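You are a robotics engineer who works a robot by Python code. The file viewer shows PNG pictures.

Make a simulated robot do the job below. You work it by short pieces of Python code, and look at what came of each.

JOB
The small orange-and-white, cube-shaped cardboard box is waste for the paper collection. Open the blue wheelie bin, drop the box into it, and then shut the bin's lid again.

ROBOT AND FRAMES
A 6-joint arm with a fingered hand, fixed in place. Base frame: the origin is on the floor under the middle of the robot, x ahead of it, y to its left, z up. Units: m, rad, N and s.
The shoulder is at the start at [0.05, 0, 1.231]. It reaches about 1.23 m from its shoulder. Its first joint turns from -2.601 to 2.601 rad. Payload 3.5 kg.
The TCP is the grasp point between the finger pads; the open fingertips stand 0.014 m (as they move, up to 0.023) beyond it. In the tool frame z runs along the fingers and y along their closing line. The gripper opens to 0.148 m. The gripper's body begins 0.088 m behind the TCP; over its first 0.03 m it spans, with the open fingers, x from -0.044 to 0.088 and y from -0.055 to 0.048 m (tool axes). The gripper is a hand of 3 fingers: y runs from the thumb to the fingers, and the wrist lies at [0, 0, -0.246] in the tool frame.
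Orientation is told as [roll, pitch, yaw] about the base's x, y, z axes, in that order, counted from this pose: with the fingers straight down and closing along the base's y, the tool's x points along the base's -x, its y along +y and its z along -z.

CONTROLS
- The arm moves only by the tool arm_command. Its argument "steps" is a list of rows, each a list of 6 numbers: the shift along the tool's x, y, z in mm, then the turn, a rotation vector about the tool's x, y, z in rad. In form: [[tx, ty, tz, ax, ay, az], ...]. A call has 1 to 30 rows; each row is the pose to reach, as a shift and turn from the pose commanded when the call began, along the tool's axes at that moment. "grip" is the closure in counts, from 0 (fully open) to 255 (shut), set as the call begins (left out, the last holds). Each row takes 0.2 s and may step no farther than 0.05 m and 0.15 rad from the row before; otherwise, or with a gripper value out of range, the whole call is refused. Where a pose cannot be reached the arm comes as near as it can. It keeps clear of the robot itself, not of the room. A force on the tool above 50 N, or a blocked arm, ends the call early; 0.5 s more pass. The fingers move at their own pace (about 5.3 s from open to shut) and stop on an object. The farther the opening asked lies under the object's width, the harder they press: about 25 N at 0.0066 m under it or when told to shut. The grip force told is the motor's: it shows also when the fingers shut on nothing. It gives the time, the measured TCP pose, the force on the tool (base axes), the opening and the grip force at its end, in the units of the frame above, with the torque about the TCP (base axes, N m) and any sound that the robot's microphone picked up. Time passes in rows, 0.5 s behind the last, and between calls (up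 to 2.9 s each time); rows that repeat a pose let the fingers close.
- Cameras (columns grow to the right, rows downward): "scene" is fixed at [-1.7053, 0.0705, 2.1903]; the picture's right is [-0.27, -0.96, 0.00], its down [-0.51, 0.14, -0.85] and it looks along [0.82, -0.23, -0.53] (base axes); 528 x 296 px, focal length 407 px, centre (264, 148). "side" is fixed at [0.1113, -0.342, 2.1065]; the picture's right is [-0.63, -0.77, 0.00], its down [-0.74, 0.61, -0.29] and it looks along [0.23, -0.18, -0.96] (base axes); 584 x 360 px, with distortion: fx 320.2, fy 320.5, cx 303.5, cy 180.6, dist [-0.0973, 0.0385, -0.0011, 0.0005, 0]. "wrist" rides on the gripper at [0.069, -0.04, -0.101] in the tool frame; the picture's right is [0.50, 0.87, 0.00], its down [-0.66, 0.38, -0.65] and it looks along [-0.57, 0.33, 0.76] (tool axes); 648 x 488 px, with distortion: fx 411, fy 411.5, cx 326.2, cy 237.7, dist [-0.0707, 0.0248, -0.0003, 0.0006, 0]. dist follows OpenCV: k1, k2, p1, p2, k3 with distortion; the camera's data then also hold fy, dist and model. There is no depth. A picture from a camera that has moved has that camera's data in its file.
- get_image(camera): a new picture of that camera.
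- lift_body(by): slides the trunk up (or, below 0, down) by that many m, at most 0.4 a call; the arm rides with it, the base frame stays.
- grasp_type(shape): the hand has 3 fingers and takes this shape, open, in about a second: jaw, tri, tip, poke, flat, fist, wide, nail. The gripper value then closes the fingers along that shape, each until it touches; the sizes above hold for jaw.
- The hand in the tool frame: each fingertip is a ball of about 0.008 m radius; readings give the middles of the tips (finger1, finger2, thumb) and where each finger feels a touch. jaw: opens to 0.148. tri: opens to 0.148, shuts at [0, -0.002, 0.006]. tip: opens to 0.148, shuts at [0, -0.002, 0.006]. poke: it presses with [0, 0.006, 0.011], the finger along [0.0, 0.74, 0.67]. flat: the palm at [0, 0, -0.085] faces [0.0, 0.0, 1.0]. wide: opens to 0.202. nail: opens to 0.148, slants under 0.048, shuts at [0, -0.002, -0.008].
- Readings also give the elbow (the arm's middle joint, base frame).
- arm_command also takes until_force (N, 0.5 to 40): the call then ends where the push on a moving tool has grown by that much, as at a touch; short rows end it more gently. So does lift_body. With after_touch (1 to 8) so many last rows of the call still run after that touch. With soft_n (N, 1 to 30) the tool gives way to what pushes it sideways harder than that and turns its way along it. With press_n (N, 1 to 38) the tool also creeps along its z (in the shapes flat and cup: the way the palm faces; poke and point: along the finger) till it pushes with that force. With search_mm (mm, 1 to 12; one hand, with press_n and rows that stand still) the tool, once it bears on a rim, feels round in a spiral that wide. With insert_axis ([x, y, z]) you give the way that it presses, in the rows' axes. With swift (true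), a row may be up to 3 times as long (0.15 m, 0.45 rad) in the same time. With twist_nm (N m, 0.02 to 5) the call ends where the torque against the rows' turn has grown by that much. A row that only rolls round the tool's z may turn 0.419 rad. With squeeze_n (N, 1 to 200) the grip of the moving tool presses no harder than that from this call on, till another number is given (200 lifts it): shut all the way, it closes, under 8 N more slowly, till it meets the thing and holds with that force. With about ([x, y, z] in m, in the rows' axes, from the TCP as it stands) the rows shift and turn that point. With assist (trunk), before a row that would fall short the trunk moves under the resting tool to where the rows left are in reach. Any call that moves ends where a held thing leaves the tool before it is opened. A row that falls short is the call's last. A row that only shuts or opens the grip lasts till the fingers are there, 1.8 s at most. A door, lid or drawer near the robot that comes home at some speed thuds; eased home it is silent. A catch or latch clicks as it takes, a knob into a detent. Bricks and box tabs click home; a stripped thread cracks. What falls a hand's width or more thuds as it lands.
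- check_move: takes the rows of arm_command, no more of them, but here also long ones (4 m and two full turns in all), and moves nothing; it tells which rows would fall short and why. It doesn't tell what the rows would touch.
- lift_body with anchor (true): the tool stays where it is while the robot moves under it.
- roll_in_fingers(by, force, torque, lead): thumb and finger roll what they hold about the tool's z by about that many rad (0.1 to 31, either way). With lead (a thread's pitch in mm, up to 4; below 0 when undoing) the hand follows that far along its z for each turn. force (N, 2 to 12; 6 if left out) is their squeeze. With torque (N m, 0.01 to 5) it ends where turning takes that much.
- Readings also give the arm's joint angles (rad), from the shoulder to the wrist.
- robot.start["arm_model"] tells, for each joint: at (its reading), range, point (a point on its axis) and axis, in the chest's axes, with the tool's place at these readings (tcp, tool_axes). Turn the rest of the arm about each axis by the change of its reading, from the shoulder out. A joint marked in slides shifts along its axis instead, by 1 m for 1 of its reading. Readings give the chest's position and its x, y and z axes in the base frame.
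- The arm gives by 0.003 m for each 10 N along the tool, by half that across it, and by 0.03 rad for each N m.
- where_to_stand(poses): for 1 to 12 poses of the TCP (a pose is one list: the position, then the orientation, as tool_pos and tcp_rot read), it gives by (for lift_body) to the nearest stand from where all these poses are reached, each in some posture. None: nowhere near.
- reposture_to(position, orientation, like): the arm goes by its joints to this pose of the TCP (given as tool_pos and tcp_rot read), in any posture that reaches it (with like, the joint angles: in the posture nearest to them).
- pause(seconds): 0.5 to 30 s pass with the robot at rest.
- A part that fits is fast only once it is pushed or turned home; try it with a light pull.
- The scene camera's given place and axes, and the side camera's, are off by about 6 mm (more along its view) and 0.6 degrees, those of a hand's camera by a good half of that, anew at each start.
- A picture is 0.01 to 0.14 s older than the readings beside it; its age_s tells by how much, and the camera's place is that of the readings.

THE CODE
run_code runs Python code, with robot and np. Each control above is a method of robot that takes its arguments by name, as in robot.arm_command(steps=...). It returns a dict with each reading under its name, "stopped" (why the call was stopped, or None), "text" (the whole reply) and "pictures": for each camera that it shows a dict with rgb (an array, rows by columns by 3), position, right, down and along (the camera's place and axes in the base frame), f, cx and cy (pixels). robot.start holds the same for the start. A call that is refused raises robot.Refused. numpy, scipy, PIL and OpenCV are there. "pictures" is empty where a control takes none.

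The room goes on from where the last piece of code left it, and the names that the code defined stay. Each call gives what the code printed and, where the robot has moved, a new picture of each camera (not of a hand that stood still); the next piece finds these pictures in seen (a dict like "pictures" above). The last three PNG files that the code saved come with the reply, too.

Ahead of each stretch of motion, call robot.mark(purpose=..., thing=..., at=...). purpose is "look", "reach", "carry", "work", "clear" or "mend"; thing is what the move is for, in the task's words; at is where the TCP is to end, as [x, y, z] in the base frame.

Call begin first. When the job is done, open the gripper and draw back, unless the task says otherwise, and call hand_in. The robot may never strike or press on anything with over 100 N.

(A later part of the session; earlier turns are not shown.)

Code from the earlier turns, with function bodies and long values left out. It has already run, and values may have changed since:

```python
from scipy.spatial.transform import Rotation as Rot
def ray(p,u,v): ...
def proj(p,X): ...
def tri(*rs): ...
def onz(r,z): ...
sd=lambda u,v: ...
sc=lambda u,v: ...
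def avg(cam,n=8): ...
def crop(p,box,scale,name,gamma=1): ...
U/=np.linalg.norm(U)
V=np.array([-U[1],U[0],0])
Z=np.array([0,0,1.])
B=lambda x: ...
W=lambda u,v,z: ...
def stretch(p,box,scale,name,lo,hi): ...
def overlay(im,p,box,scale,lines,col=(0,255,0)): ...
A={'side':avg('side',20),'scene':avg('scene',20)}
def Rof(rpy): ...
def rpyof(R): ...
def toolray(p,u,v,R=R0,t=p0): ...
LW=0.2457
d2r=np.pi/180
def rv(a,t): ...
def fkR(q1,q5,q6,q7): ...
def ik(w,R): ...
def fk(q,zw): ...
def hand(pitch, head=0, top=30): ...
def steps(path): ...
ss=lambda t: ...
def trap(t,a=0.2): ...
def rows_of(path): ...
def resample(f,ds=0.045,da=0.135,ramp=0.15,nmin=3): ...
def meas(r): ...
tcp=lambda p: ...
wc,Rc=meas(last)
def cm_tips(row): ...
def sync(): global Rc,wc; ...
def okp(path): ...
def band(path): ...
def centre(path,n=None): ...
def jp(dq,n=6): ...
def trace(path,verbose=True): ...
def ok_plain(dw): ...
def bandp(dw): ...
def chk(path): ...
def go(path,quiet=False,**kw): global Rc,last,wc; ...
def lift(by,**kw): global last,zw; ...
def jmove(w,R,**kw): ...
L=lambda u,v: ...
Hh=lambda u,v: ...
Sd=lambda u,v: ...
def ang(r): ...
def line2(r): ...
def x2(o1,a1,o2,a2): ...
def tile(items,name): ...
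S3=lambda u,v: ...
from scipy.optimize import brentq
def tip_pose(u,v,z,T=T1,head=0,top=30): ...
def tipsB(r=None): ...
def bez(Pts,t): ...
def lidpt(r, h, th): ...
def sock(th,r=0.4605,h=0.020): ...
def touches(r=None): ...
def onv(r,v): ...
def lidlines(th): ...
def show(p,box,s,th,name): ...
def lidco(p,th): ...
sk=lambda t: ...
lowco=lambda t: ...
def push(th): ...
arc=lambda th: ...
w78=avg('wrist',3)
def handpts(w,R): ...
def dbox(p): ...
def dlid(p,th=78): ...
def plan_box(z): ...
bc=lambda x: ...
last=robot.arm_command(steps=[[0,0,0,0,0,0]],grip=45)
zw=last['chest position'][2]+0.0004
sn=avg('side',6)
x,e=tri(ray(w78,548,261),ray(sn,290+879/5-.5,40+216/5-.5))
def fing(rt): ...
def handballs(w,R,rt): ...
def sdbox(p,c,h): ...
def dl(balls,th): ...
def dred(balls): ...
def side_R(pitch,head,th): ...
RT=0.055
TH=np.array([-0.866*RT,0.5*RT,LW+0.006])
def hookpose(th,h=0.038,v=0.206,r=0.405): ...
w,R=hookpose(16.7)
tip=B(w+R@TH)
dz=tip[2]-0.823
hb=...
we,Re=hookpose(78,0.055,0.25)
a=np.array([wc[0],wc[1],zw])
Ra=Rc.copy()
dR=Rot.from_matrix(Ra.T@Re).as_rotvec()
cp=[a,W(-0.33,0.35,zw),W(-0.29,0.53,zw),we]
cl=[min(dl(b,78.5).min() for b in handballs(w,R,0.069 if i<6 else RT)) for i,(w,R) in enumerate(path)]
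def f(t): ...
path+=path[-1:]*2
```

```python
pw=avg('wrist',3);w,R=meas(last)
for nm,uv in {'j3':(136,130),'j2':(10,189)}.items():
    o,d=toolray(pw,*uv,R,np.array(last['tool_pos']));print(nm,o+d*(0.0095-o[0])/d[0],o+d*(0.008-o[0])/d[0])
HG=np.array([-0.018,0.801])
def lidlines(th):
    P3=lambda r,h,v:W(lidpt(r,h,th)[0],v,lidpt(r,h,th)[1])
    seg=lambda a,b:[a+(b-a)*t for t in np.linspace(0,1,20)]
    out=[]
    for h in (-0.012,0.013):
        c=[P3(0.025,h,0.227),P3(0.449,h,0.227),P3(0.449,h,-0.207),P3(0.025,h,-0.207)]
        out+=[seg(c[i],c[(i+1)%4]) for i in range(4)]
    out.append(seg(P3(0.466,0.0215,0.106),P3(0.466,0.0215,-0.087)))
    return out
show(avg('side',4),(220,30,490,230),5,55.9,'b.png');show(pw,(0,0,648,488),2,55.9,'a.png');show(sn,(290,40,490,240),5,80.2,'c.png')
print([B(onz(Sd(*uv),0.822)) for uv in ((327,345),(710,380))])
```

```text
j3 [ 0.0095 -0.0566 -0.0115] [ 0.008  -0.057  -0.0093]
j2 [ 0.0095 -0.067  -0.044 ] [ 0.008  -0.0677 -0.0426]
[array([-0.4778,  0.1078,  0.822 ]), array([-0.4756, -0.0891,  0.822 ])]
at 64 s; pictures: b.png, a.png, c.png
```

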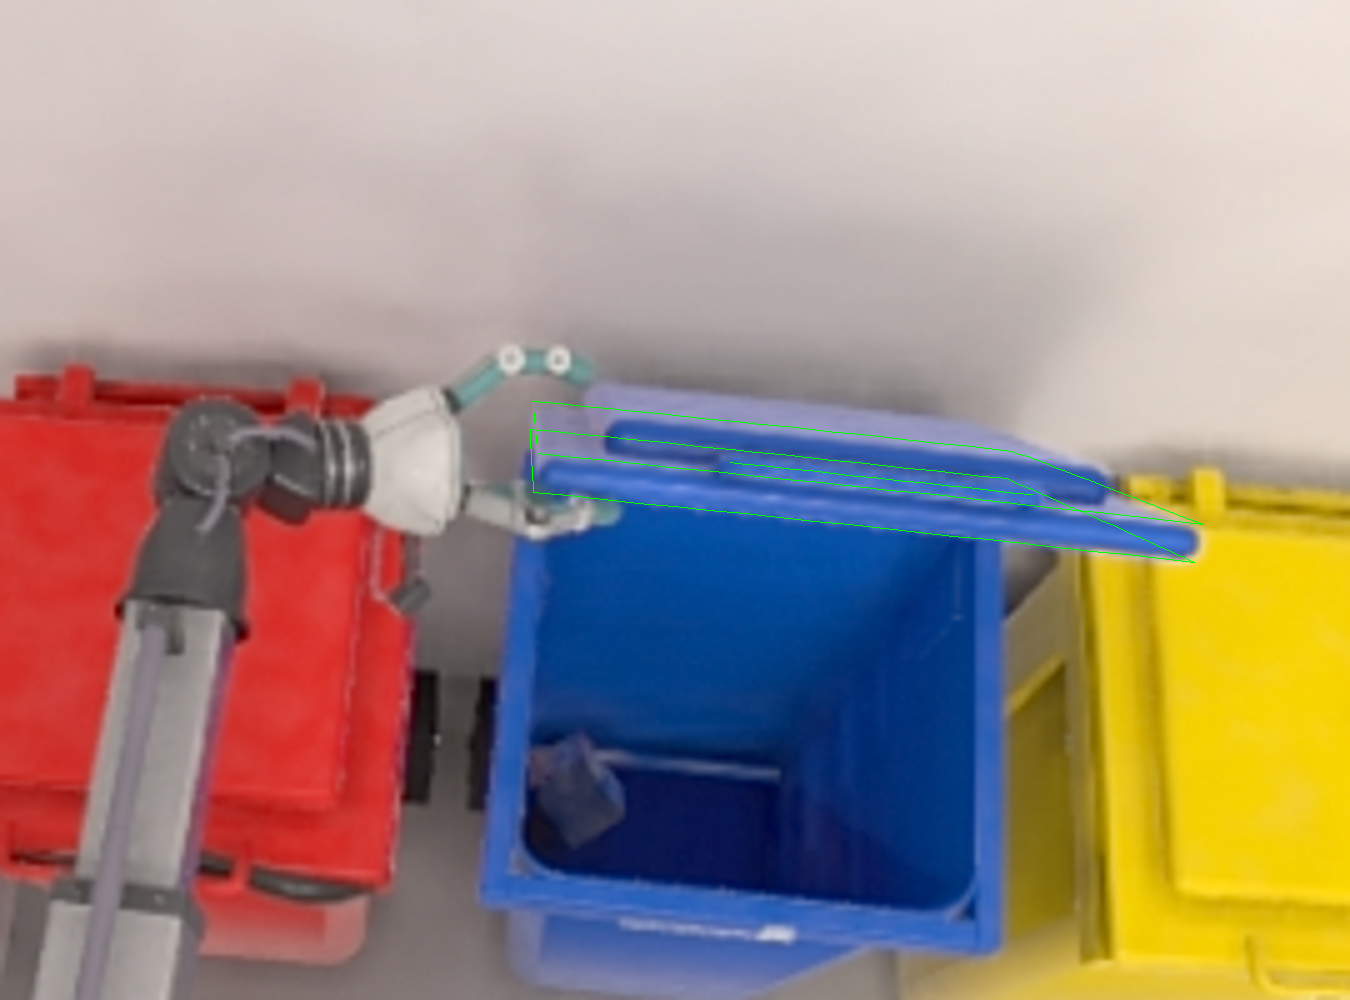

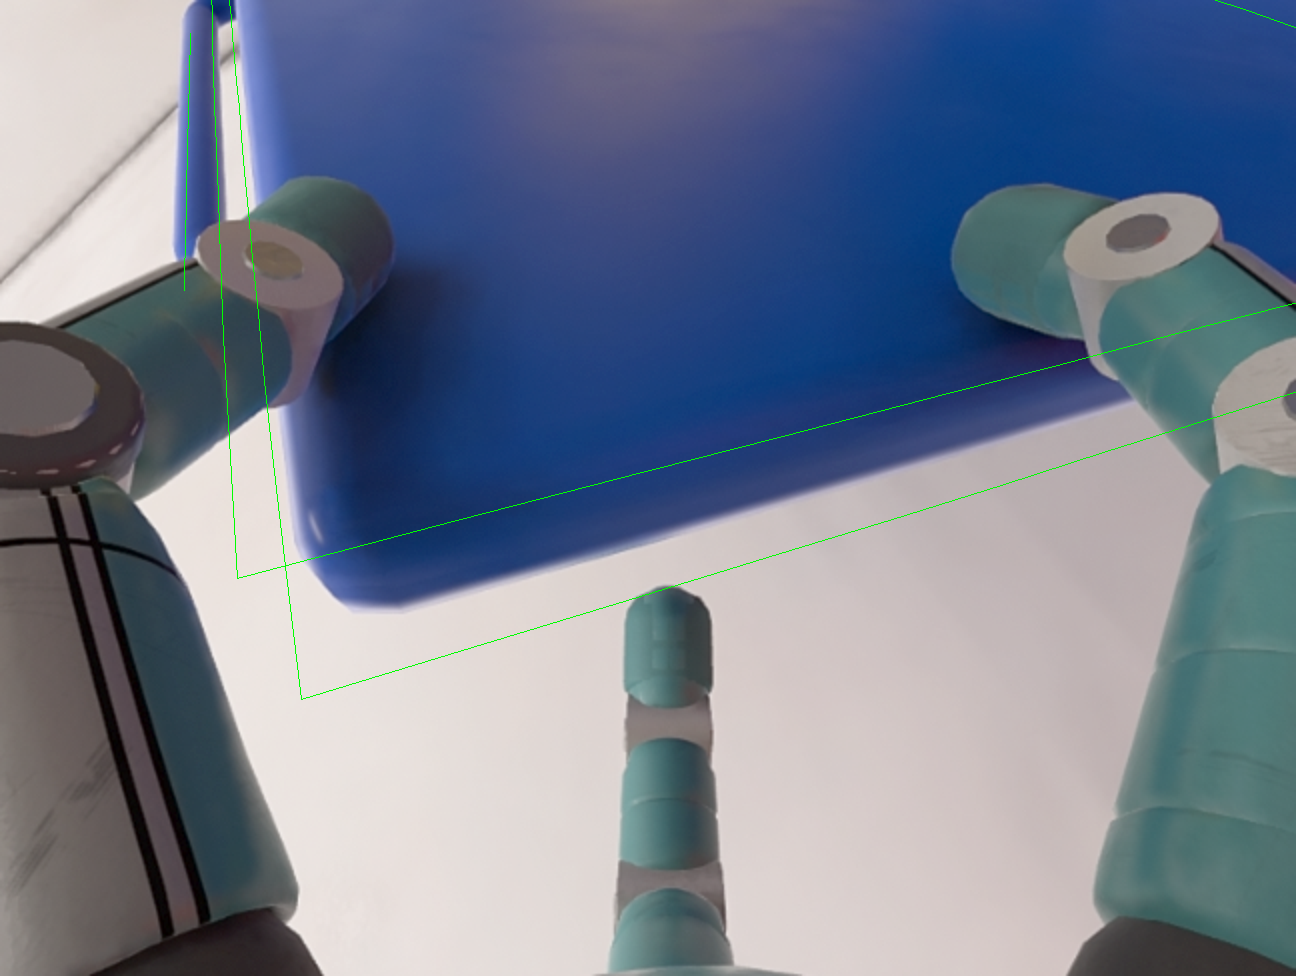

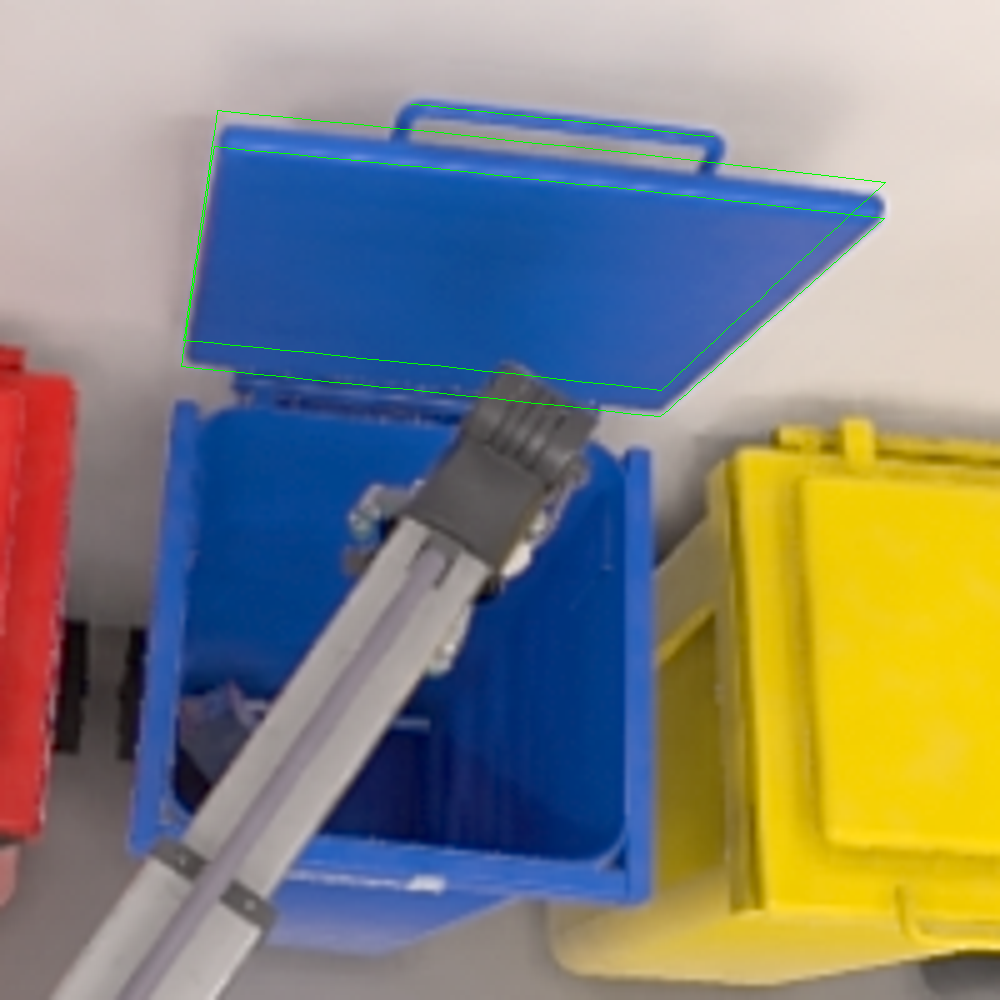

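```python
from scipy.interpolate import PchipInterpolator
def fing(rt): return [(rt,0.006,0.008),(0.0575,-0.012,0.0095),(0.067,-0.044,0.0115),(0.038,-0.09,0.012)]
def Rh(pitch,head,roll):
    h=np.cos(head*d2r)*U+np.sin(head*d2r)*V
    z=np.cos(pitch*d2r)*h+np.sin(pitch*d2r)*Z;up=-np.sin(pitch*d2r)*h+np.cos(pitch*d2r)*Z;lf=np.cross(Z,h)
    e=np.cos(roll*d2r)*up+np.sin(roll*d2r)*lf
    return np.array([e,np.cross(z,e),z]).T@rv(Z,-150*d2r)
TT=np.array([0.0002,-0.055,0.0058+LW])
def thumbpose(k,z):
    th,r,h,v,head,roll=k;p=lidpt(r,h,th)
    pt=brentq(lambda a:(Rh(a,head,roll)@TT)[2]+z-p[1],-70,40);R=Rh(pt,head,roll)
    return W(p[0],v,p[1])-R@TT,R
def dseg(p,a,b):
    t=np.clip((p-a)@(b-a)/((b-a)@(b-a)),0,1);return np.linalg.norm(p-a-np.outer(t,b-a),axis=1)
def vbox(p,lo_,hi_):
    c=(np.array(lo_)+hi_)/2;h=(np.array(hi_)-lo_)/2;q=np.abs(p-c)-h;return np.linalg.norm(np.maximum(q,0),axis=1)+np.minimum(q.max(1),0)
def dl(balls,th):
    p=np.array([list(lidco(b,th))+[b[1]] for b in balls]);r=balls[:,3]
    slab=np.minimum(vbox(p,[0.025,-0.012,-0.207],[0.448,0.013,0.225]),vbox(p,[0.06,0.013,-0.16],[0.392,0.039,0.182]))
    a=np.array([0.466,0.0215,0.107]);bar=np.minimum(dseg(p,a,np.array([0.466,0.0215,-0.087])),dseg(p,a,np.array([0.42,0.015,0.107])))-0.006
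    return np.array([(slab-r).min(),(bar-r).min()])
def hb2(w,R):
    hb=handballs(w,R,0.055)
    ring=[list(B(w+R@np.array([0.046*np.cos(a),0.046*np.sin(a),LW+z])))+[0.002] for a in np.linspace(0,6.28,18) for z in (-0.087,-0.11,-0.135)]+[list(B(w+R@np.array([0.02*np.cos(a),0.02*np.sin(a),LW-0.087])))+[0.002] for a in np.linspace(0,6.28,8)]
    hb[3]=np.array(ring+[list(hb[3][-1]),list(B(w))+[0.068]]);return hb
def rest(hb,th0):
    th=th0+3
    while th>0:
        d=np.array([dl(hb[i],th) for i in (0,2)])
        if d.min()<0: i=np.unravel_index(d.argmin(),d.shape);return th,('f1','thumb')[i[0]]+'-'+('slab','bar')[i[1]]
        th-=0.1
    return 0,'rim'
dbin=lambda b:(vbox(b[:,:3],[-0.463,-0.21,0],[-0.04,0.23,0.79])-b[:,3]).min()
DZ=0.245;z2=zw-DZ
t0=B(wc+Rc@TT)-[0,0,DZ];r0,h0=lidco(t0,26.5);print(r0,h0)
K=np.array([[26.5,r0,h0,t0[1],-73.7,55.1],[18,0.39,-0.025,0.16,-62,22],[13,0.442,-0.026,0.112,-46,6],[12,0.462,-0.022,0.083,-39,8],[11,0.4605,0.006,0.072,-35,31],[7,0.460,0.005,0.072,-2,31],[-0.7,0.460,-0.001,0.072,0,31]])
Ki=PchipInterpolator(range(len(K)),K)
for s in np.arange(0,6.01,0.25):
    k=Ki(s);w,R=thumbpose(k,z2);hb=hb2(w,R);th,who=rest(hb,k[0])
    print(s,'th %.1f'%th,who,'pitch %.0f'%np.degrees(np.arcsin(R[2,2])),'f1',lidco(hb[0][0],th).round(3),hb[0][0][1].round(3),'T',lidco(hb[2][0],th).round(3),'d',[round(float(dl(b,th).min()),3) for b in hb],'bin %.3f red %.3f'%(min(dbin(b) for b in hb),min(dred(b) for b in hb)),ik(w,R).round(2))
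```

```text
0.27937792923675075 -0.023183159036830825
0.0 th 27.7 thumb-slab pitch -16 f1 [ 0.203 -0.074] 0.215 T [ 0.279 -0.029] d [0.053, -0.0, -0.0, 0.041] bin 0.032 red 0.030 [ 0.81  0.74 -1.28 -1.28 -0.52]
0.25 th 24.4 thumb-slab pitch -13 f1 [ 0.232 -0.061] 0.213 T [ 0.313 -0.026] d [0.041, 0.011, -0.0, 0.038] bin 0.043 red 0.028 [ 0.82  0.69 -1.32 -1.23 -0.35]
0.5 th 22.0 thumb-slab pitch -12 f1 [ 0.26  -0.051] 0.211 T [ 0.343 -0.025] d [0.03, 0.007, -0.0, 0.032] bin 0.052 red 0.025 [ 0.83  0.65 -1.35 -1.17 -0.19]
0.75 th 19.6 thumb-slab pitch -11 f1 [ 0.286 -0.041] 0.209 T [ 0.369 -0.024] d [0.021, 0.006, -0.001, 0.025] bin 0.059 red 0.023 [ 0.85  0.61 -1.36 -1.1  -0.07]
1.0 th 18.2 thumb-slab pitch -10 f1 [ 0.308 -0.036] 0.207 T [ 0.39  -0.026] d [0.016, 0.004, -0.001, 0.015] bin 0.057 red 0.024 [ 0.87  0.57 -1.36 -1.02  0.03]
1.25 th 17.1 thumb-slab pitch -11 f1 [ 0.327 -0.033] 0.203 T [ 0.406 -0.03 ] d [0.013, 0.004, -0.0, 0.006] bin 0.049 red 0.028 [ 0.91  0.54 -1.33 -0.92  0.09]
1.5 th 14.3 f1-slab pitch -11 f1 [ 0.346 -0.021] 0.195 T [ 0.421 -0.021] d [-0.0, 0.014, 0.0, 0.006] bin 0.041 red 0.037 [ 0.96  0.51 -1.29 -0.79  0.13]
1.75 th 13.7 f1-slab pitch -12 f1 [ 0.362 -0.021] 0.187 T [ 0.433 -0.026] d [-0.0, 0.013, 0.005, 0.005] bin 0.041 red 0.053 [ 1.02  0.48 -1.23 -0.67  0.12]
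2.0 th 14.3 f1-slab pitch -12 f1 [ 0.374 -0.029] 0.179 T [ 0.441 -0.036] d [-0.0, 0.013, 0.015, 0.01] bin 0.048 red 0.070 [ 1.07  0.47 -1.16 -0.57  0.07]
2.25 th 14.1 f1-slab pitch -13 f1 [ 0.384 -0.031] 0.173 T [ 0.448 -0.037] d [-0.0, 0.019, 0.017, 0.007] bin 0.056 red 0.085 [ 1.11  0.46 -1.1  -0.5  -0.01]
2.5 th 13.3 f1-slab pitch -13 f1 [ 0.393 -0.028] 0.167 T [ 0.455 -0.032] d [-0.0, 0.026, 0.013, 0.014] bin 0.065 red 0.099 [ 1.14  0.45 -1.03 -0.44 -0.09]
2.75 th 12.5 f1-slab pitch -13 f1 [ 0.4   -0.024] 0.162 T [ 0.46  -0.026] d [-0.0, 0.029, 0.01, 0.022] bin 0.066 red 0.105 [ 1.17  0.44 -0.96 -0.39 -0.17]
3.0 th 12.2 f1-slab pitch -13 f1 [ 0.403 -0.024] 0.158 T [ 0.462 -0.023] d [-0.001, 0.029, 0.01, 0.026] bin 0.065 red 0.108 [ 1.2   0.44 -0.89 -0.36 -0.27]
3.25 th 11.7 f1-slab pitch -13 f1 [ 0.405 -0.024] 0.155 T [ 0.462 -0.016] d [-0.0, 0.032, 0.006, 0.027] bin 0.061 red 0.110 [ 1.21  0.44 -0.83 -0.33 -0.4 ]
3.5 th 10.7 f1-slab pitch -13 f1 [ 0.408 -0.022] 0.151 T [0.461 0.   ] d [-0.0, 0.032, 0.005, 0.028] bin 0.055 red 0.113 [ 1.21  0.44 -0.8  -0.32 -0.57]
3.75 th 10.7 thumb-bar pitch -13 f1 [ 0.411 -0.027] 0.147 T [0.461 0.007] d [0.007, 0.027, -0.0, 0.03] bin 0.050 red 0.117 [ 1.22  0.44 -0.74 -0.3  -0.76]
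4.0 th 10.9 thumb-bar pitch -13 f1 [ 0.414 -0.033] 0.145 T [0.46  0.007] d [0.012, 0.023, -0.001, 0.031] bin 0.047 red 0.119 [ 1.24  0.44 -0.63 -0.28 -0.94]
4.25 th 10.3 thumb-bar pitch -14 f1 [ 0.423 -0.035] 0.149 T [0.46  0.007] d [0.014, 0.026, -0.001, 0.044] bin 0.044 red 0.119 [ 1.3   0.43 -0.03 -0.25 -1.56]
4.5 th 9.4 thumb-bar pitch -16 f1 [ 0.44  -0.038] 0.154 T [0.46  0.007] d [0.017, 0.034, -0.001, 0.067] bin 0.037 red 0.125 [ 1.41  0.43  0.79 -0.4  -2.42]
4.75 th 8.3 thumb-bar pitch -18 f1 [ 0.458 -0.041] 0.155 T [0.46  0.006] d [0.023, 0.032, -0.0, 0.072] bin 0.031 red 0.138 [ 1.51  0.44  1.03 -0.66 -2.71]
5.0 th 7.0 thumb-bar pitch -21 f1 [ 0.469 -0.042] 0.154 T [0.46  0.005] d [0.029, 0.029, -0.0, 0.074] bin 0.029 red 0.144 [ 1.55  0.45  1.05 -0.79 -2.77]
5.25 th 5.5 thumb-bar pitch -24 f1 [ 0.474 -0.042] 0.154 T [0.46  0.004] d [0.032, 0.027, -0.001, 0.073] bin 0.026 red 0.145 [ 1.55  0.46  0.98 -0.83 -2.74]
5.5 th 3.8 thumb-bar pitch -28 f1 [ 0.479 -0.043] 0.154 T [0.46  0.002] d [0.036, 0.023, -0.0, 0.071] bin 0.028 red 0.146 [ 1.55  0.46  0.9  -0.86 -2.69]
5.75 th 1.7 thumb-bar pitch -33 f1 [ 0.485 -0.042] 0.154 T [0.46 0.  ] d [0.039, 0.019, -0.001, 0.069] bin 0.021 red 0.147 [ 1.54  0.47  0.8  -0.9  -2.62]
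6.0 th 0.0 rim pitch -39 f1 [ 0.49  -0.045] 0.154 T [ 0.46  -0.007] d [0.046, 0.008, 0.002, 0.063] bin 0.007 red 0.141 [ 1.52  0.48  0.69 -0.95 -2.54]
at 64 s; pictures: none, as the robot has not moved
```

```python
RT=0.061
def fing(rt): return [(rt,0.006,0.008),(0.0575+(rt-0.055)*0.75,-0.012,0.0095),(0.067,-0.044,0.0115),(0.038,-0.09,0.012)]
def hb2(w,R,rt=None):
    hb=handballs(w,R,RT if rt is None else rt)
    ring=[list(B(w+R@np.array([0.046*np.cos(a),0.046*np.sin(a),LW+z])))+[0.002] for a in np.linspace(0,6.28,18) for z in (-0.087,-0.11,-0.135)]+[list(B(w+R@np.array([0.02*np.cos(a),0.02*np.sin(a),LW-0.087])))+[0.002] for a in np.linspace(0,6.28,8)]
    hb[3]=np.array(ring+[list(hb[3][-1]),list(B(w))+[0.068]]);return hb
TT=np.array([0.0002,-RT,0.0058+LW])
t0=B(wc+Rc@TT)-[0,0,DZ];r0,h0=lidco(t0,26.5)
K=np.array([[26.5,r0,h0,t0[1],-73.7,55.1],[19,0.385,-0.025,0.165,-65,22],[15,0.432,-0.022,0.122,-49,11],[13.5,0.462,-0.026,0.055,-35,9],[12.5,0.4605,0.006,0.03,-29,29],[8,0.460,0.005,0.03,-4,28],[-0.7,0.460,-0.001,0.03,0,26]])
Ki=PchipInterpolator(range(len(K)),K)
def report(z):
  for s in np.arange(0,6.01,0.25):
    k=Ki(s);w,R=thumbpose(k,z);hb=hb2(w,R);th,who=rest(hb,k[0])
    print(s,'th %.1f'%th,who,'pitch %.0f'%np.degrees(np.arcsin(R[2,2])),'f1',lidco(hb[0][0],th).round(3),hb[0][0][1].round(3),'T',lidco(hb[2][0],th).round(3),'d',[round(float(dl(b,th).min()),3) for b in hb],'bin %.3f red %.3f'%(min(dbin(b) for b in hb),min(dred(b) for b in hb)),ik(w,R).round(3))
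report(z2)
th=56
for d in np.linspace(0,DZ,6):
    hb=hb2(wc-Z*d,Rc,0.055);th,who=rest(hb,th);print(round(d,3),round(th,1),who,[round(float(dl(b,th).min()),3) for b in hb],'bin %.3f red %.3f'%(min(dbin(b) for b in hb),min(dred(b) for b in hb)))
```

```text
0.0 th 27.7 thumb-slab pitch -16 f1 [ 0.2   -0.079] 0.217 T [ 0.284 -0.029] d [0.057, 0.005, -0.0, 0.041] bin 0.026 red 0.030 [ 0.814  0.736 -1.282 -1.279 -0.523]
0.25 th 24.7 thumb-slab pitch -13 f1 [ 0.225 -0.064] 0.215 T [ 0.315 -0.026] d [0.042, 0.011, -0.001, 0.04] bin 0.039 red 0.028 [ 0.817  0.701 -1.329 -1.247 -0.331]
0.5 th 22.3 thumb-slab pitch -11 f1 [ 0.249 -0.051] 0.214 T [ 0.343 -0.025] d [0.029, 0.012, -0.001, 0.036] bin 0.051 red 0.024 [ 0.823  0.665 -1.364 -1.203 -0.164]
0.75 th 20.6 thumb-slab pitch -10 f1 [ 0.271 -0.041] 0.213 T [ 0.366 -0.025] d [0.02, 0.014, -0.0, 0.031] bin 0.060 red 0.022 [ 0.834  0.629 -1.385 -1.15  -0.032]
1.0 th 19.0 thumb-slab pitch -9 f1 [ 0.291 -0.034] 0.212 T [ 0.385 -0.025] d [0.013, 0.016, -0.0, 0.025] bin 0.064 red 0.022 [ 0.848  0.597 -1.391 -1.088  0.056]
1.25 th 18.1 thumb-slab pitch -9 f1 [ 0.308 -0.031] 0.21 T [ 0.399 -0.027] d [0.01, 0.016, -0.001, 0.016] bin 0.059 red 0.024 [ 0.871  0.567 -1.386 -1.008  0.108]
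1.5 th 17.6 thumb-slab pitch -9 f1 [ 0.323 -0.031] 0.206 T [ 0.411 -0.031] d [0.01, 0.014, -0.0, 0.007] bin 0.051 red 0.031 [ 0.906  0.537 -1.372 -0.902  0.14 ]
1.75 th 15.5 thumb-slab pitch -9 f1 [ 0.339 -0.021] 0.2 T [ 0.423 -0.021] d [0.0, 0.023, -0.0, 0.005] bin 0.044 red 0.041 [ 0.952  0.51  -1.348 -0.782  0.148]
2.0 th 14.9 f1-slab pitch -9 f1 [ 0.353 -0.021] 0.192 T [ 0.432 -0.021] d [-0.0, 0.023, 0.0, 0.006] bin 0.044 red 0.056 [ 1.004  0.488 -1.311 -0.663  0.125]
2.25 th 15.3 f1-slab pitch -9 f1 [ 0.368 -0.028] 0.181 T [ 0.441 -0.029] d [-0.0, 0.021, 0.008, 0.008] bin 0.052 red 0.078 [ 1.067  0.47  -1.249 -0.538  0.067]
2.5 th 14.4 f1-slab pitch -10 f1 [ 0.383 -0.026] 0.167 T [ 0.451 -0.026] d [-0.0, 0.029, 0.007, 0.008] bin 0.063 red 0.104 [ 1.144  0.455 -1.133 -0.405 -0.05 ]
2.75 th 13.3 f1-slab pitch -10 f1 [ 0.396 -0.023] 0.152 T [ 0.459 -0.021] d [-0.0, 0.038, 0.006, 0.024] bin 0.071 red 0.121 [ 1.218  0.447 -0.921 -0.292 -0.265]
3.0 th 12.7 f1-slab pitch -11 f1 [ 0.403 -0.023] 0.142 T [ 0.462 -0.019] d [-0.0, 0.037, 0.008, 0.033] bin 0.069 red 0.131 [ 1.272  0.446 -0.624 -0.227 -0.568]
3.25 th 12.0 f1-slab pitch -11 f1 [ 0.405 -0.021] 0.134 T [ 0.462 -0.01 ] d [-0.0, 0.042, 0.006, 0.035] bin 0.067 red 0.138 [ 1.302  0.448 -0.384 -0.199 -0.868]
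3.5 th 11.5 f1-slab pitch -10 f1 [ 0.407 -0.021] 0.126 T [0.461 0.003] d [-0.0, 0.044, 0.004, 0.036] bin 0.064 red 0.146 [ 1.321  0.451 -0.198 -0.18  -1.178]
3.75 th 12.0 thumb-bar pitch -10 f1 [ 0.41  -0.028] 0.118 T [0.461 0.008] d [0.008, 0.039, -0.0, 0.038] bin 0.061 red 0.154 [ 1.339  0.454  0.023 -0.169 -1.522]
4.0 th 12.3 thumb-bar pitch -10 f1 [ 0.413 -0.034] 0.115 T [0.46  0.008] d [0.013, 0.035, -0.001, 0.041] bin 0.058 red 0.158 [ 1.36   0.453  0.321 -0.183 -1.88 ]
4.25 th 11.6 thumb-bar pitch -11 f1 [ 0.422 -0.036] 0.118 T [0.46  0.008] d [0.015, 0.037, -0.001, 0.05] bin 0.053 red 0.157 [ 1.409  0.451  0.775 -0.274 -2.345]
4.5 th 10.7 thumb-bar pitch -13 f1 [ 0.436 -0.039] 0.122 T [0.46  0.007] d [0.018, 0.034, -0.0, 0.058] bin 0.046 red 0.161 [ 1.487  0.453  1.043 -0.466 -2.638]
4.75 th 9.4 thumb-bar pitch -16 f1 [ 0.452 -0.041] 0.124 T [0.46  0.006] d [0.021, 0.032, -0.0, 0.067] bin 0.036 red 0.168 [ 1.558  0.463  1.122 -0.666 -2.751]
5.0 th 7.9 thumb-bar pitch -18 f1 [ 0.462 -0.042] 0.124 T [0.46  0.006] d [0.025, 0.031, -0.001, 0.071] bin 0.030 red 0.172 [ 1.593  0.473  1.109 -0.783 -2.768]
5.25 th 6.2 thumb-bar pitch -22 f1 [ 0.469 -0.042] 0.124 T [0.46  0.005] d [0.028, 0.029, -0.001, 0.072] bin 0.025 red 0.173 [ 1.601  0.479  1.049 -0.835 -2.732]
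5.5 th 4.3 thumb-bar pitch -26 f1 [ 0.476 -0.042] 0.124 T [0.46  0.003] d [0.033, 0.026, -0.0, 0.071] bin 0.025 red 0.174 [ 1.601  0.486  0.967 -0.883 -2.679]
5.75 th 1.9 thumb-bar pitch -31 f1 [ 0.482 -0.04 ] 0.125 T [0.46  0.001] d [0.036, 0.023, -0.001, 0.069] bin 0.023 red 0.175 [ 1.592  0.495  0.864 -0.927 -2.608]
6.0 th 0.0 rim pitch -38 f1 [ 0.488 -0.043] 0.125 T [ 0.46  -0.007] d [0.043, 0.013, 0.003, 0.063] bin 0.007 red 0.176 [ 1.572  0.507  0.739 -0.969 -2.516]
0.0 55.9 thumb-slab [0.004, 0.023, -0.0, 0.045] bin 0.277 red 0.240
0.049 51.9 thumb-slab [0.01, 0.021, -0.0, 0.041] bin 0.228 red 0.195
0.098 47.2 thumb-slab [0.017, 0.018, -0.0, 0.041] bin 0.179 red 0.152
0.147 41.6 thumb-slab [0.027, 0.015, -0.0, 0.041] bin 0.130 red 0.110
0.196 35.2 thumb-slab [0.039, 0.013, -0.0, 0.041] bin 0.081 red 0.066
0.245 27.7 thumb-slab [0.053, -0.0, -0.0, 0.041] bin 0.032 red 0.030
at 64 s; pictures: none, as the robot has not moved
```

```python
DZ=0.225
hb=hb2(wc-Z*DZ,Rc,0.055);th,who=rest(hb,33);print(th,who,[round(float(dl(b,th).min()),3) for b in hb])
robot.mark(purpose='work',thing="blue wheelie bin's lid",at=tcp(thumbpose(K[-1],zw-DZ)))
lift(-DZ);print(tipsB())
t0=B(np.array([wc[0],wc[1],zw])+Rc@TT);r0,h0=lidco(t0,29.8);print(r0,h0)
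K=np.array([[29.8,r0,h0,t0[1],-73.7,55.1],[20.5,0.392,-0.025,0.166,-65,21],[16,0.440,-0.025,0.126,-49,10],[14,0.463,-0.028,0.055,-35,8],[12.5,0.4605,0.006,0.03,-29,29],[8.5,0.460,0.005,0.03,-5,28],[-0.9,0.459,-0.002,0.03,0,26]])
Ki=PchipInterpolator(range(len(K)),K);report(zw)
show(avg('side',4),(220,80,460,270),5,th,'b.png');show(avg('wrist',3),(0,0,648,488),2,th,'a.png')
```

```text
30.899999999999928 thumb-slab [0.047, 0.006, -0.0, 0.041]
time_s: 66.7
tool_pos: [0.4385, -0.7412, 0.9043]
tcp_rot: [-0.976, -1.069, -1.041]
wrist_force: [-2.2, 3.3, -5.5]
torque: [-0.44, -0.23, 0.03]
opening: 0.0949
grip_force: 0.1
shape: jaw
fingertips: [[0.0472, 0.0278, 0.0062], [-0.0477, 0.0282, 0.006], [0.0002, -0.055, 0.0058]]
touch: [-, -, [-0.0073, -0.0649, -0.0497]]
joint angles: [0.815, 0.0, 0.141, 0.152, -1.285, -1.274, -0.513]
elbow: [0.4847, -0.4612, 0.9715]
trunk travel left (down, up): [-0.486, 0.484]
chest position: [-0.0007, 0.0006, 0.9708]
chest axes: [[1.0, 0.0, 0.0], [0.0, 1.0, 0.0001], [0.0, -0.0001, 1.0]]
wc [ 0.5552 -0.5356  0.9714] meas-cmd [-0.0021  0.0014 -0.0009] [-0.0113 -0.0071  0.0022]
[[-0.2318  0.2144  0.8502]
 [-0.1873  0.2036  0.9333]
 [-0.2796  0.1789  0.9245]]
0.2925309210439059 -0.023043560492649745
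0.0 th 30.7 thumb-slab pitch -16 f1 [ 0.205 -0.073] 0.217 T [ 0.292 -0.027] d [0.051, 0.011, -0.001, 0.04] bin 0.045 red 0.043 [ 0.815  0.736 -1.279 -1.279 -0.524]
0.25 th 27.4 thumb-slab pitch -14 f1 [ 0.23  -0.059] 0.216 T [ 0.322 -0.026] d [0.037, 0.012, -0.0, 0.039] bin 0.057 red 0.046 [ 0.817  0.7   -1.321 -1.247 -0.328]
0.5 th 24.6 thumb-slab pitch -12 f1 [ 0.255 -0.046] 0.215 T [ 0.35  -0.025] d [0.025, 0.013, -0.0, 0.036] bin 0.067 red 0.041 [ 0.824  0.663 -1.348 -1.204 -0.158]
0.75 th 22.5 thumb-slab pitch -11 f1 [ 0.278 -0.037] 0.214 T [ 0.373 -0.026] d [0.016, 0.016, -0.0, 0.031] bin 0.075 red 0.038 [ 0.835  0.627 -1.361 -1.151 -0.026]
1.0 th 20.6 thumb-slab pitch -11 f1 [ 0.298 -0.03 ] 0.214 T [ 0.392 -0.026] d [0.009, 0.018, -0.0, 0.025] bin 0.078 red 0.036 [ 0.849  0.594 -1.361 -1.09   0.059]
1.25 th 19.7 thumb-slab pitch -11 f1 [ 0.316 -0.029] 0.213 T [ 0.407 -0.029] d [0.008, 0.016, -0.0, 0.016] bin 0.073 red 0.036 [ 0.871  0.563 -1.349 -1.011  0.106]
1.5 th 18.4 thumb-slab pitch -11 f1 [ 0.332 -0.026] 0.209 T [ 0.42  -0.029] d [0.005, 0.017, -0.0, 0.017] bin 0.066 red 0.039 [ 0.906  0.532 -1.325 -0.907  0.129]
1.75 th 16.8 f1-slab pitch -11 f1 [ 0.348 -0.021] 0.204 T [ 0.431 -0.025] d [-0.0, 0.021, 0.004, 0.013] bin 0.060 red 0.046 [ 0.952  0.505 -1.287 -0.79   0.122]
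2.0 th 16.0 f1-slab pitch -12 f1 [ 0.362 -0.021] 0.197 T [ 0.44  -0.025] d [-0.0, 0.023, 0.004, 0.012] bin 0.060 red 0.060 [ 1.003  0.483 -1.233 -0.675  0.081]
2.25 th 16.3 f1-slab pitch -13 f1 [ 0.374 -0.028] 0.185 T [ 0.447 -0.032] d [-0.0, 0.022, 0.012, 0.015] bin 0.065 red 0.080 [ 1.068  0.467 -1.148 -0.555 -0.002]
2.5 th 15.6 f1-slab pitch -13 f1 [ 0.387 -0.029] 0.169 T [ 0.455 -0.032] d [-0.0, 0.029, 0.013, 0.013] bin 0.074 red 0.106 [ 1.146  0.456 -0.998 -0.43  -0.156]
2.75 th 14.4 f1-slab pitch -14 f1 [ 0.398 -0.026] 0.154 T [ 0.461 -0.027] d [-0.0, 0.034, 0.012, 0.026] bin 0.077 red 0.124 [ 1.221  0.451 -0.755 -0.331 -0.406]
3.0 th 13.5 f1-slab pitch -14 f1 [ 0.404 -0.024] 0.143 T [ 0.463 -0.024] d [-0.0, 0.035, 0.011, 0.034] bin 0.074 red 0.134 [ 1.275  0.451 -0.468 -0.284 -0.702]
3.25 th 12.7 f1-slab pitch -15 f1 [ 0.407 -0.023] 0.135 T [ 0.463 -0.015] d [-0.0, 0.039, 0.007, 0.036] bin 0.070 red 0.141 [ 1.304  0.453 -0.271 -0.267 -0.964]
3.5 th 12.0 f1-slab pitch -14 f1 [ 0.41  -0.022] 0.127 T [ 0.462 -0.   ] d [-0.0, 0.04, 0.006, 0.037] bin 0.066 red 0.147 [ 1.322  0.456 -0.133 -0.253 -1.233]
3.75 th 12.2 thumb-bar pitch -14 f1 [ 0.413 -0.028] 0.119 T [0.461 0.007] d [0.006, 0.036, -0.001, 0.039] bin 0.063 red 0.154 [ 1.339  0.458  0.017 -0.246 -1.514]
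4.0 th 12.4 thumb-bar pitch -15 f1 [ 0.417 -0.034] 0.117 T [0.46  0.007] d [0.012, 0.032, -0.001, 0.042] bin 0.059 red 0.157 [ 1.359  0.458  0.219 -0.26  -1.779]
4.25 th 11.7 thumb-bar pitch -16 f1 [ 0.425 -0.036] 0.12 T [0.46  0.007] d [0.014, 0.034, -0.001, 0.049] bin 0.054 red 0.157 [ 1.405  0.456  0.578 -0.331 -2.155]
4.5 th 10.8 thumb-bar pitch -17 f1 [ 0.439 -0.038] 0.123 T [0.46  0.007] d [0.017, 0.035, -0.001, 0.057] bin 0.048 red 0.161 [ 1.476  0.458  0.875 -0.488 -2.483]
4.75 th 9.8 thumb-bar pitch -20 f1 [ 0.453 -0.041] 0.124 T [0.46  0.006] d [0.022, 0.032, -0.0, 0.065] bin 0.040 red 0.168 [ 1.542  0.467  0.995 -0.664 -2.64 ]
5.0 th 8.5 thumb-bar pitch -22 f1 [ 0.463 -0.042] 0.125 T [0.46  0.005] d [0.026, 0.03, -0.0, 0.069] bin 0.035 red 0.172 [ 1.576  0.476  1.003 -0.778 -2.68 ]
5.25 th 6.8 thumb-bar pitch -26 f1 [ 0.47  -0.042] 0.125 T [0.46  0.004] d [0.029, 0.028, -0.001, 0.07] bin 0.029 red 0.173 [ 1.585  0.483  0.95  -0.839 -2.654]
5.5 th 4.7 thumb-bar pitch -31 f1 [ 0.478 -0.041] 0.125 T [0.459 0.002] d [0.034, 0.024, -0.0, 0.069] bin 0.028 red 0.175 [ 1.584  0.492  0.865 -0.899 -2.604]
5.75 th 2.3 thumb-bar pitch -37 f1 [ 0.485 -0.041] 0.125 T [ 0.459 -0.002] d [0.039, 0.018, -0.0, 0.066] bin 0.023 red 0.176 [ 1.571  0.505  0.75  -0.957 -2.529]
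6.0 th 0.0 rim pitch -44 f1 [ 0.491 -0.042] 0.125 T [ 0.459 -0.009] d [0.045, 0.007, 0.001, 0.058] bin 0.006 red 0.176 [ 1.543  0.522  0.607 -1.02  -2.425]
at 67 s; pictures: scene, wrist, side, b.png, a.png
```

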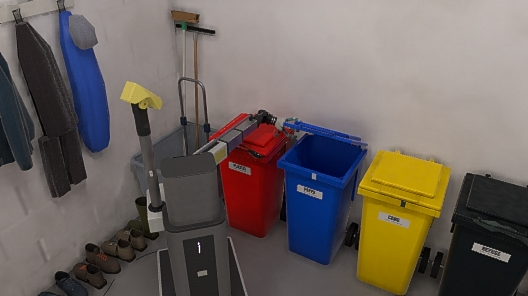

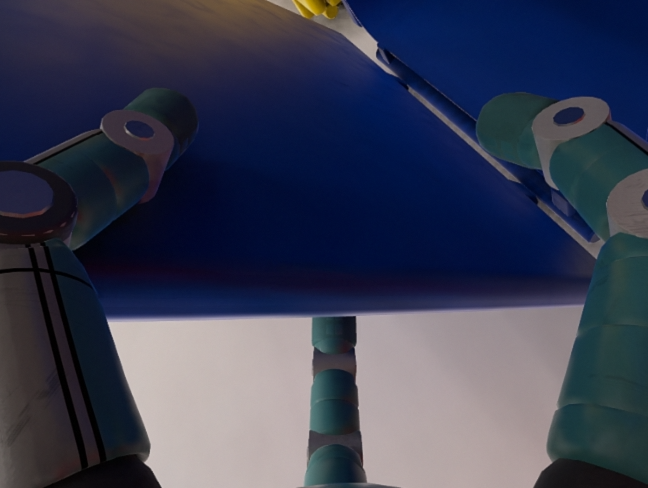

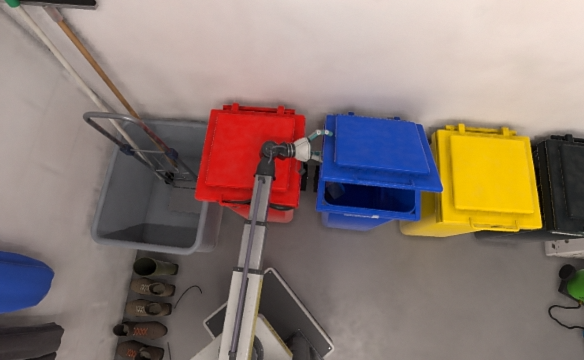

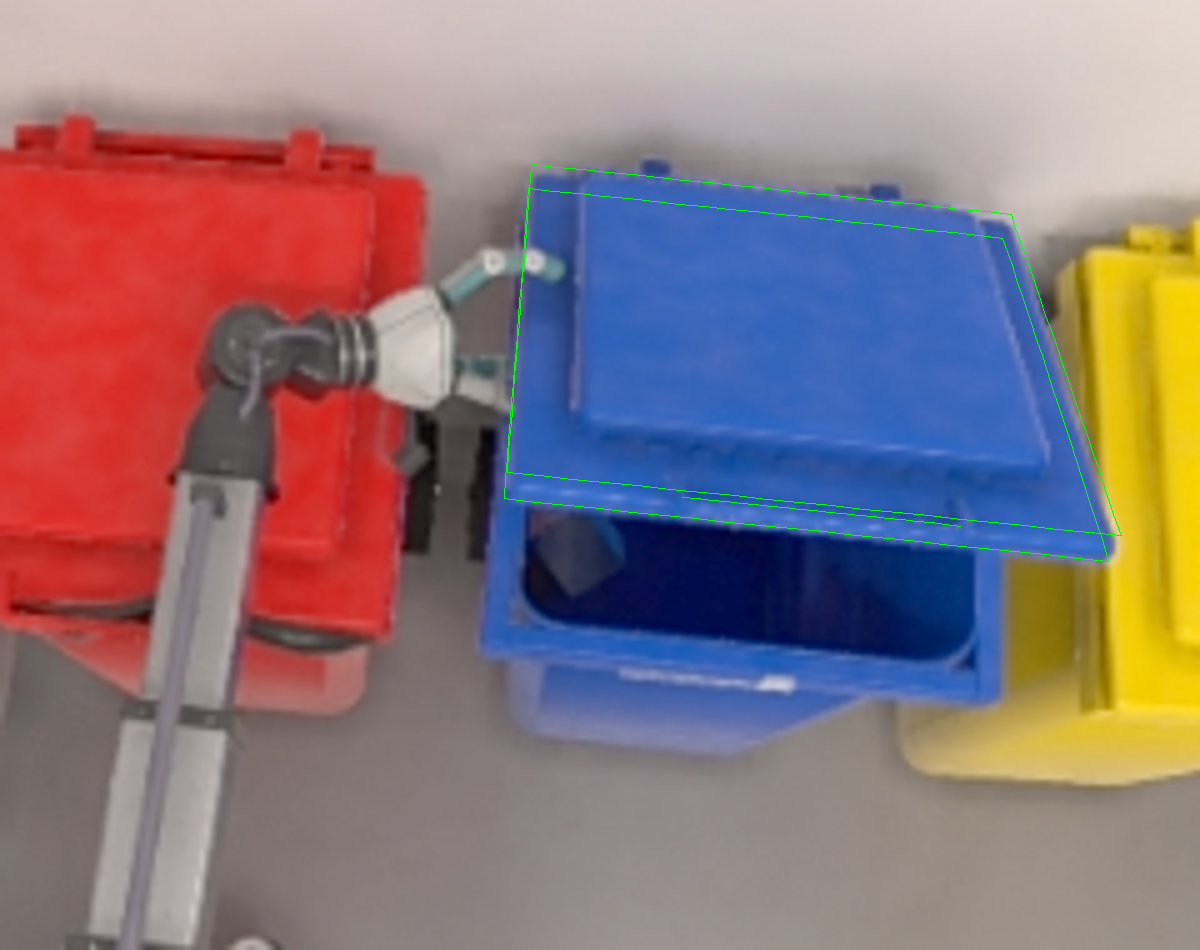

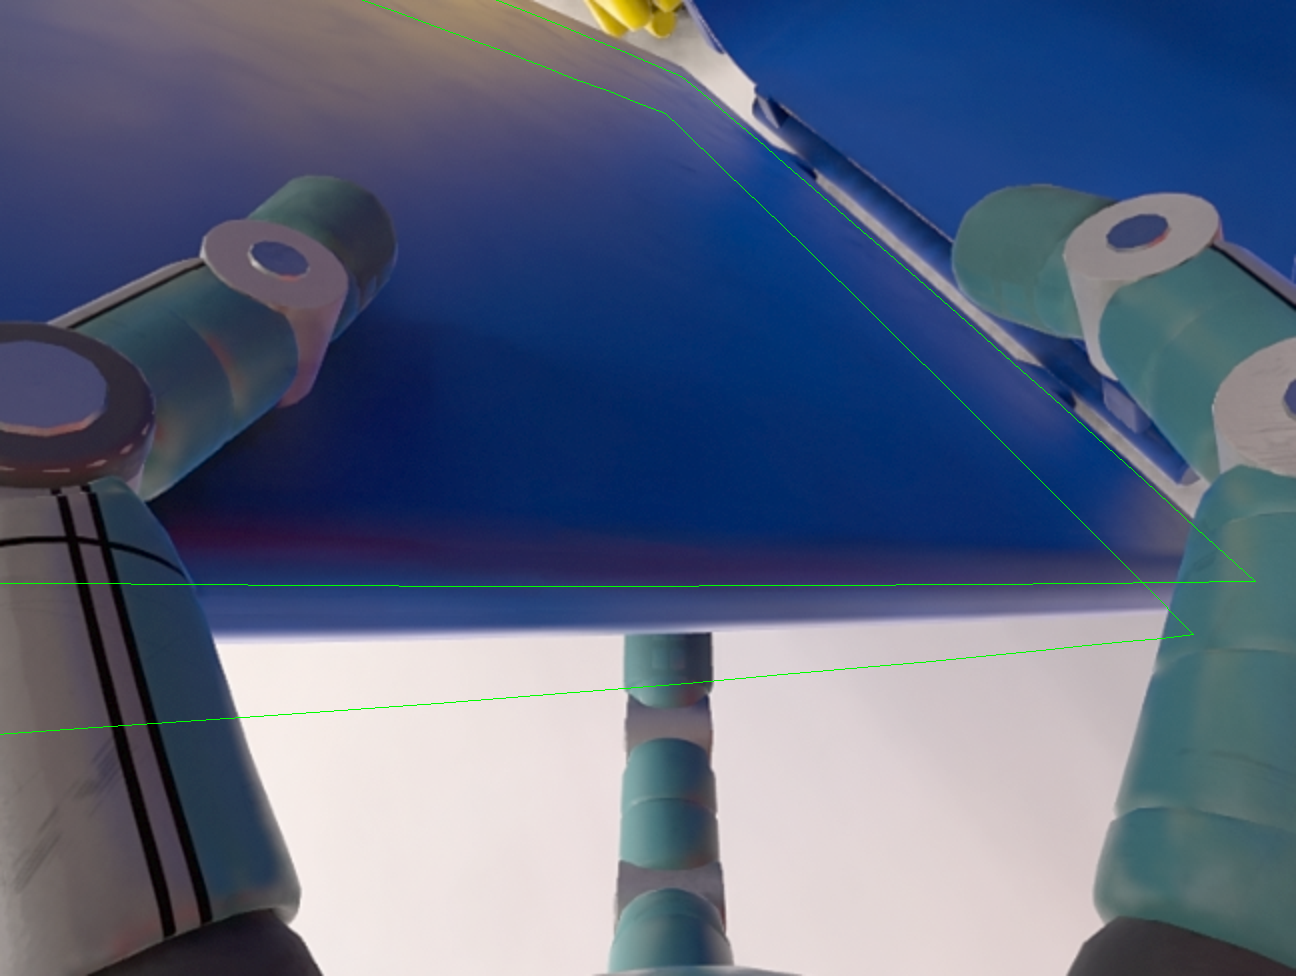

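```python
def resample2(f,ds,dq,ramp):
    ts=np.linspace(0,1,201);pp=[f(t) for t in ts];c=[0]
    for a,b in zip(pp,pp[1:]):
        c.append(c[-1]+1e-9+max(np.linalg.norm((a[0]+a[1]@TT)-(b[0]+b[1]@TT))/ds,np.linalg.norm(a[0]-b[0])/0.04,np.abs(ik(*a)-ik(*b))[2:].max()/dq,Rot.from_matrix(a[1].T@b[1]).magnitude()/0.13))
    n=int(np.ceil(c[-1]/(1-ramp)))
    return [f(np.interp(trap(i/n,ramp)*c[-1],c,ts)) for i in range(1,n+1)]
path=resample2(lambda t:thumbpose(Ki(4*t),zw),0.02,0.15,0.13);path+=path[-1:]*2;print(len(path),steps(path))
assert len(path)<=30
go(path,grip=72);tb=tipsB();print(tb,[lidco(t,12.4) for t in tb])
show(avg('side',4),(260,100,460,300),5,12.4,'b.png');show(avg('wrist',3),(0,0,648,488),2,12.4,'a.png')
```

```text
28 (np.float64(0.0204858663937605), np.float64(0.03911791538873303), 0.10802237280131373)
time_s: 72.8
tool_pos: [0.2072, -0.6742, 0.9102]
tcp_rot: [0.106, -1.317, -1.415]
wrist_force: [0.2, 5.8, -3.9]
mean force: [0.1, 5.84, -3.43]
torque: [0.08, -0.35, -0.09]
opening: 0.1051
grip_force: 0.1
shape: jaw
fingertips: [[0.0524, 0.0304, 0.0054], [-0.0535, 0.0312, 0.0054], [0.0, -0.0615, 0.0056]]
touch: [-, -, [-0.0068, -0.062, -0.0169]]
joint angles: [1.361, 0.0, 0.003, 0.01, 0.209, -0.258, -1.759]
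elbow: [0.1236, -0.3454, 0.9716]
joints allow a turn about the tool's z of: [4.712, -1.222]
trunk travel left (down, up): [-0.486, 0.484]
chest position: [-0.0007, 0.0009, 0.9708]
chest axes: [[1.0, 0.0, 0.0], [0.0, 1.0, -0.0002], [0.0, 0.0002, 1.0]]
cmd-plan [-0.0001 -0.0004 -0.0002] meas-cmd [-0.0012  0.0033  0.0007] [ 0.0007 -0.0098 -0.0067]
[[-0.4358  0.1176  0.8589]
 [-0.4137  0.1029  0.9615]
 [-0.4703  0.03    0.9072]] [array([ 0.4205, -0.0331]), array([0.421 , 0.0717]), array([0.4646, 0.0066])]
at 73 s; pictures: scene, wrist, side, b.png, a.png
```

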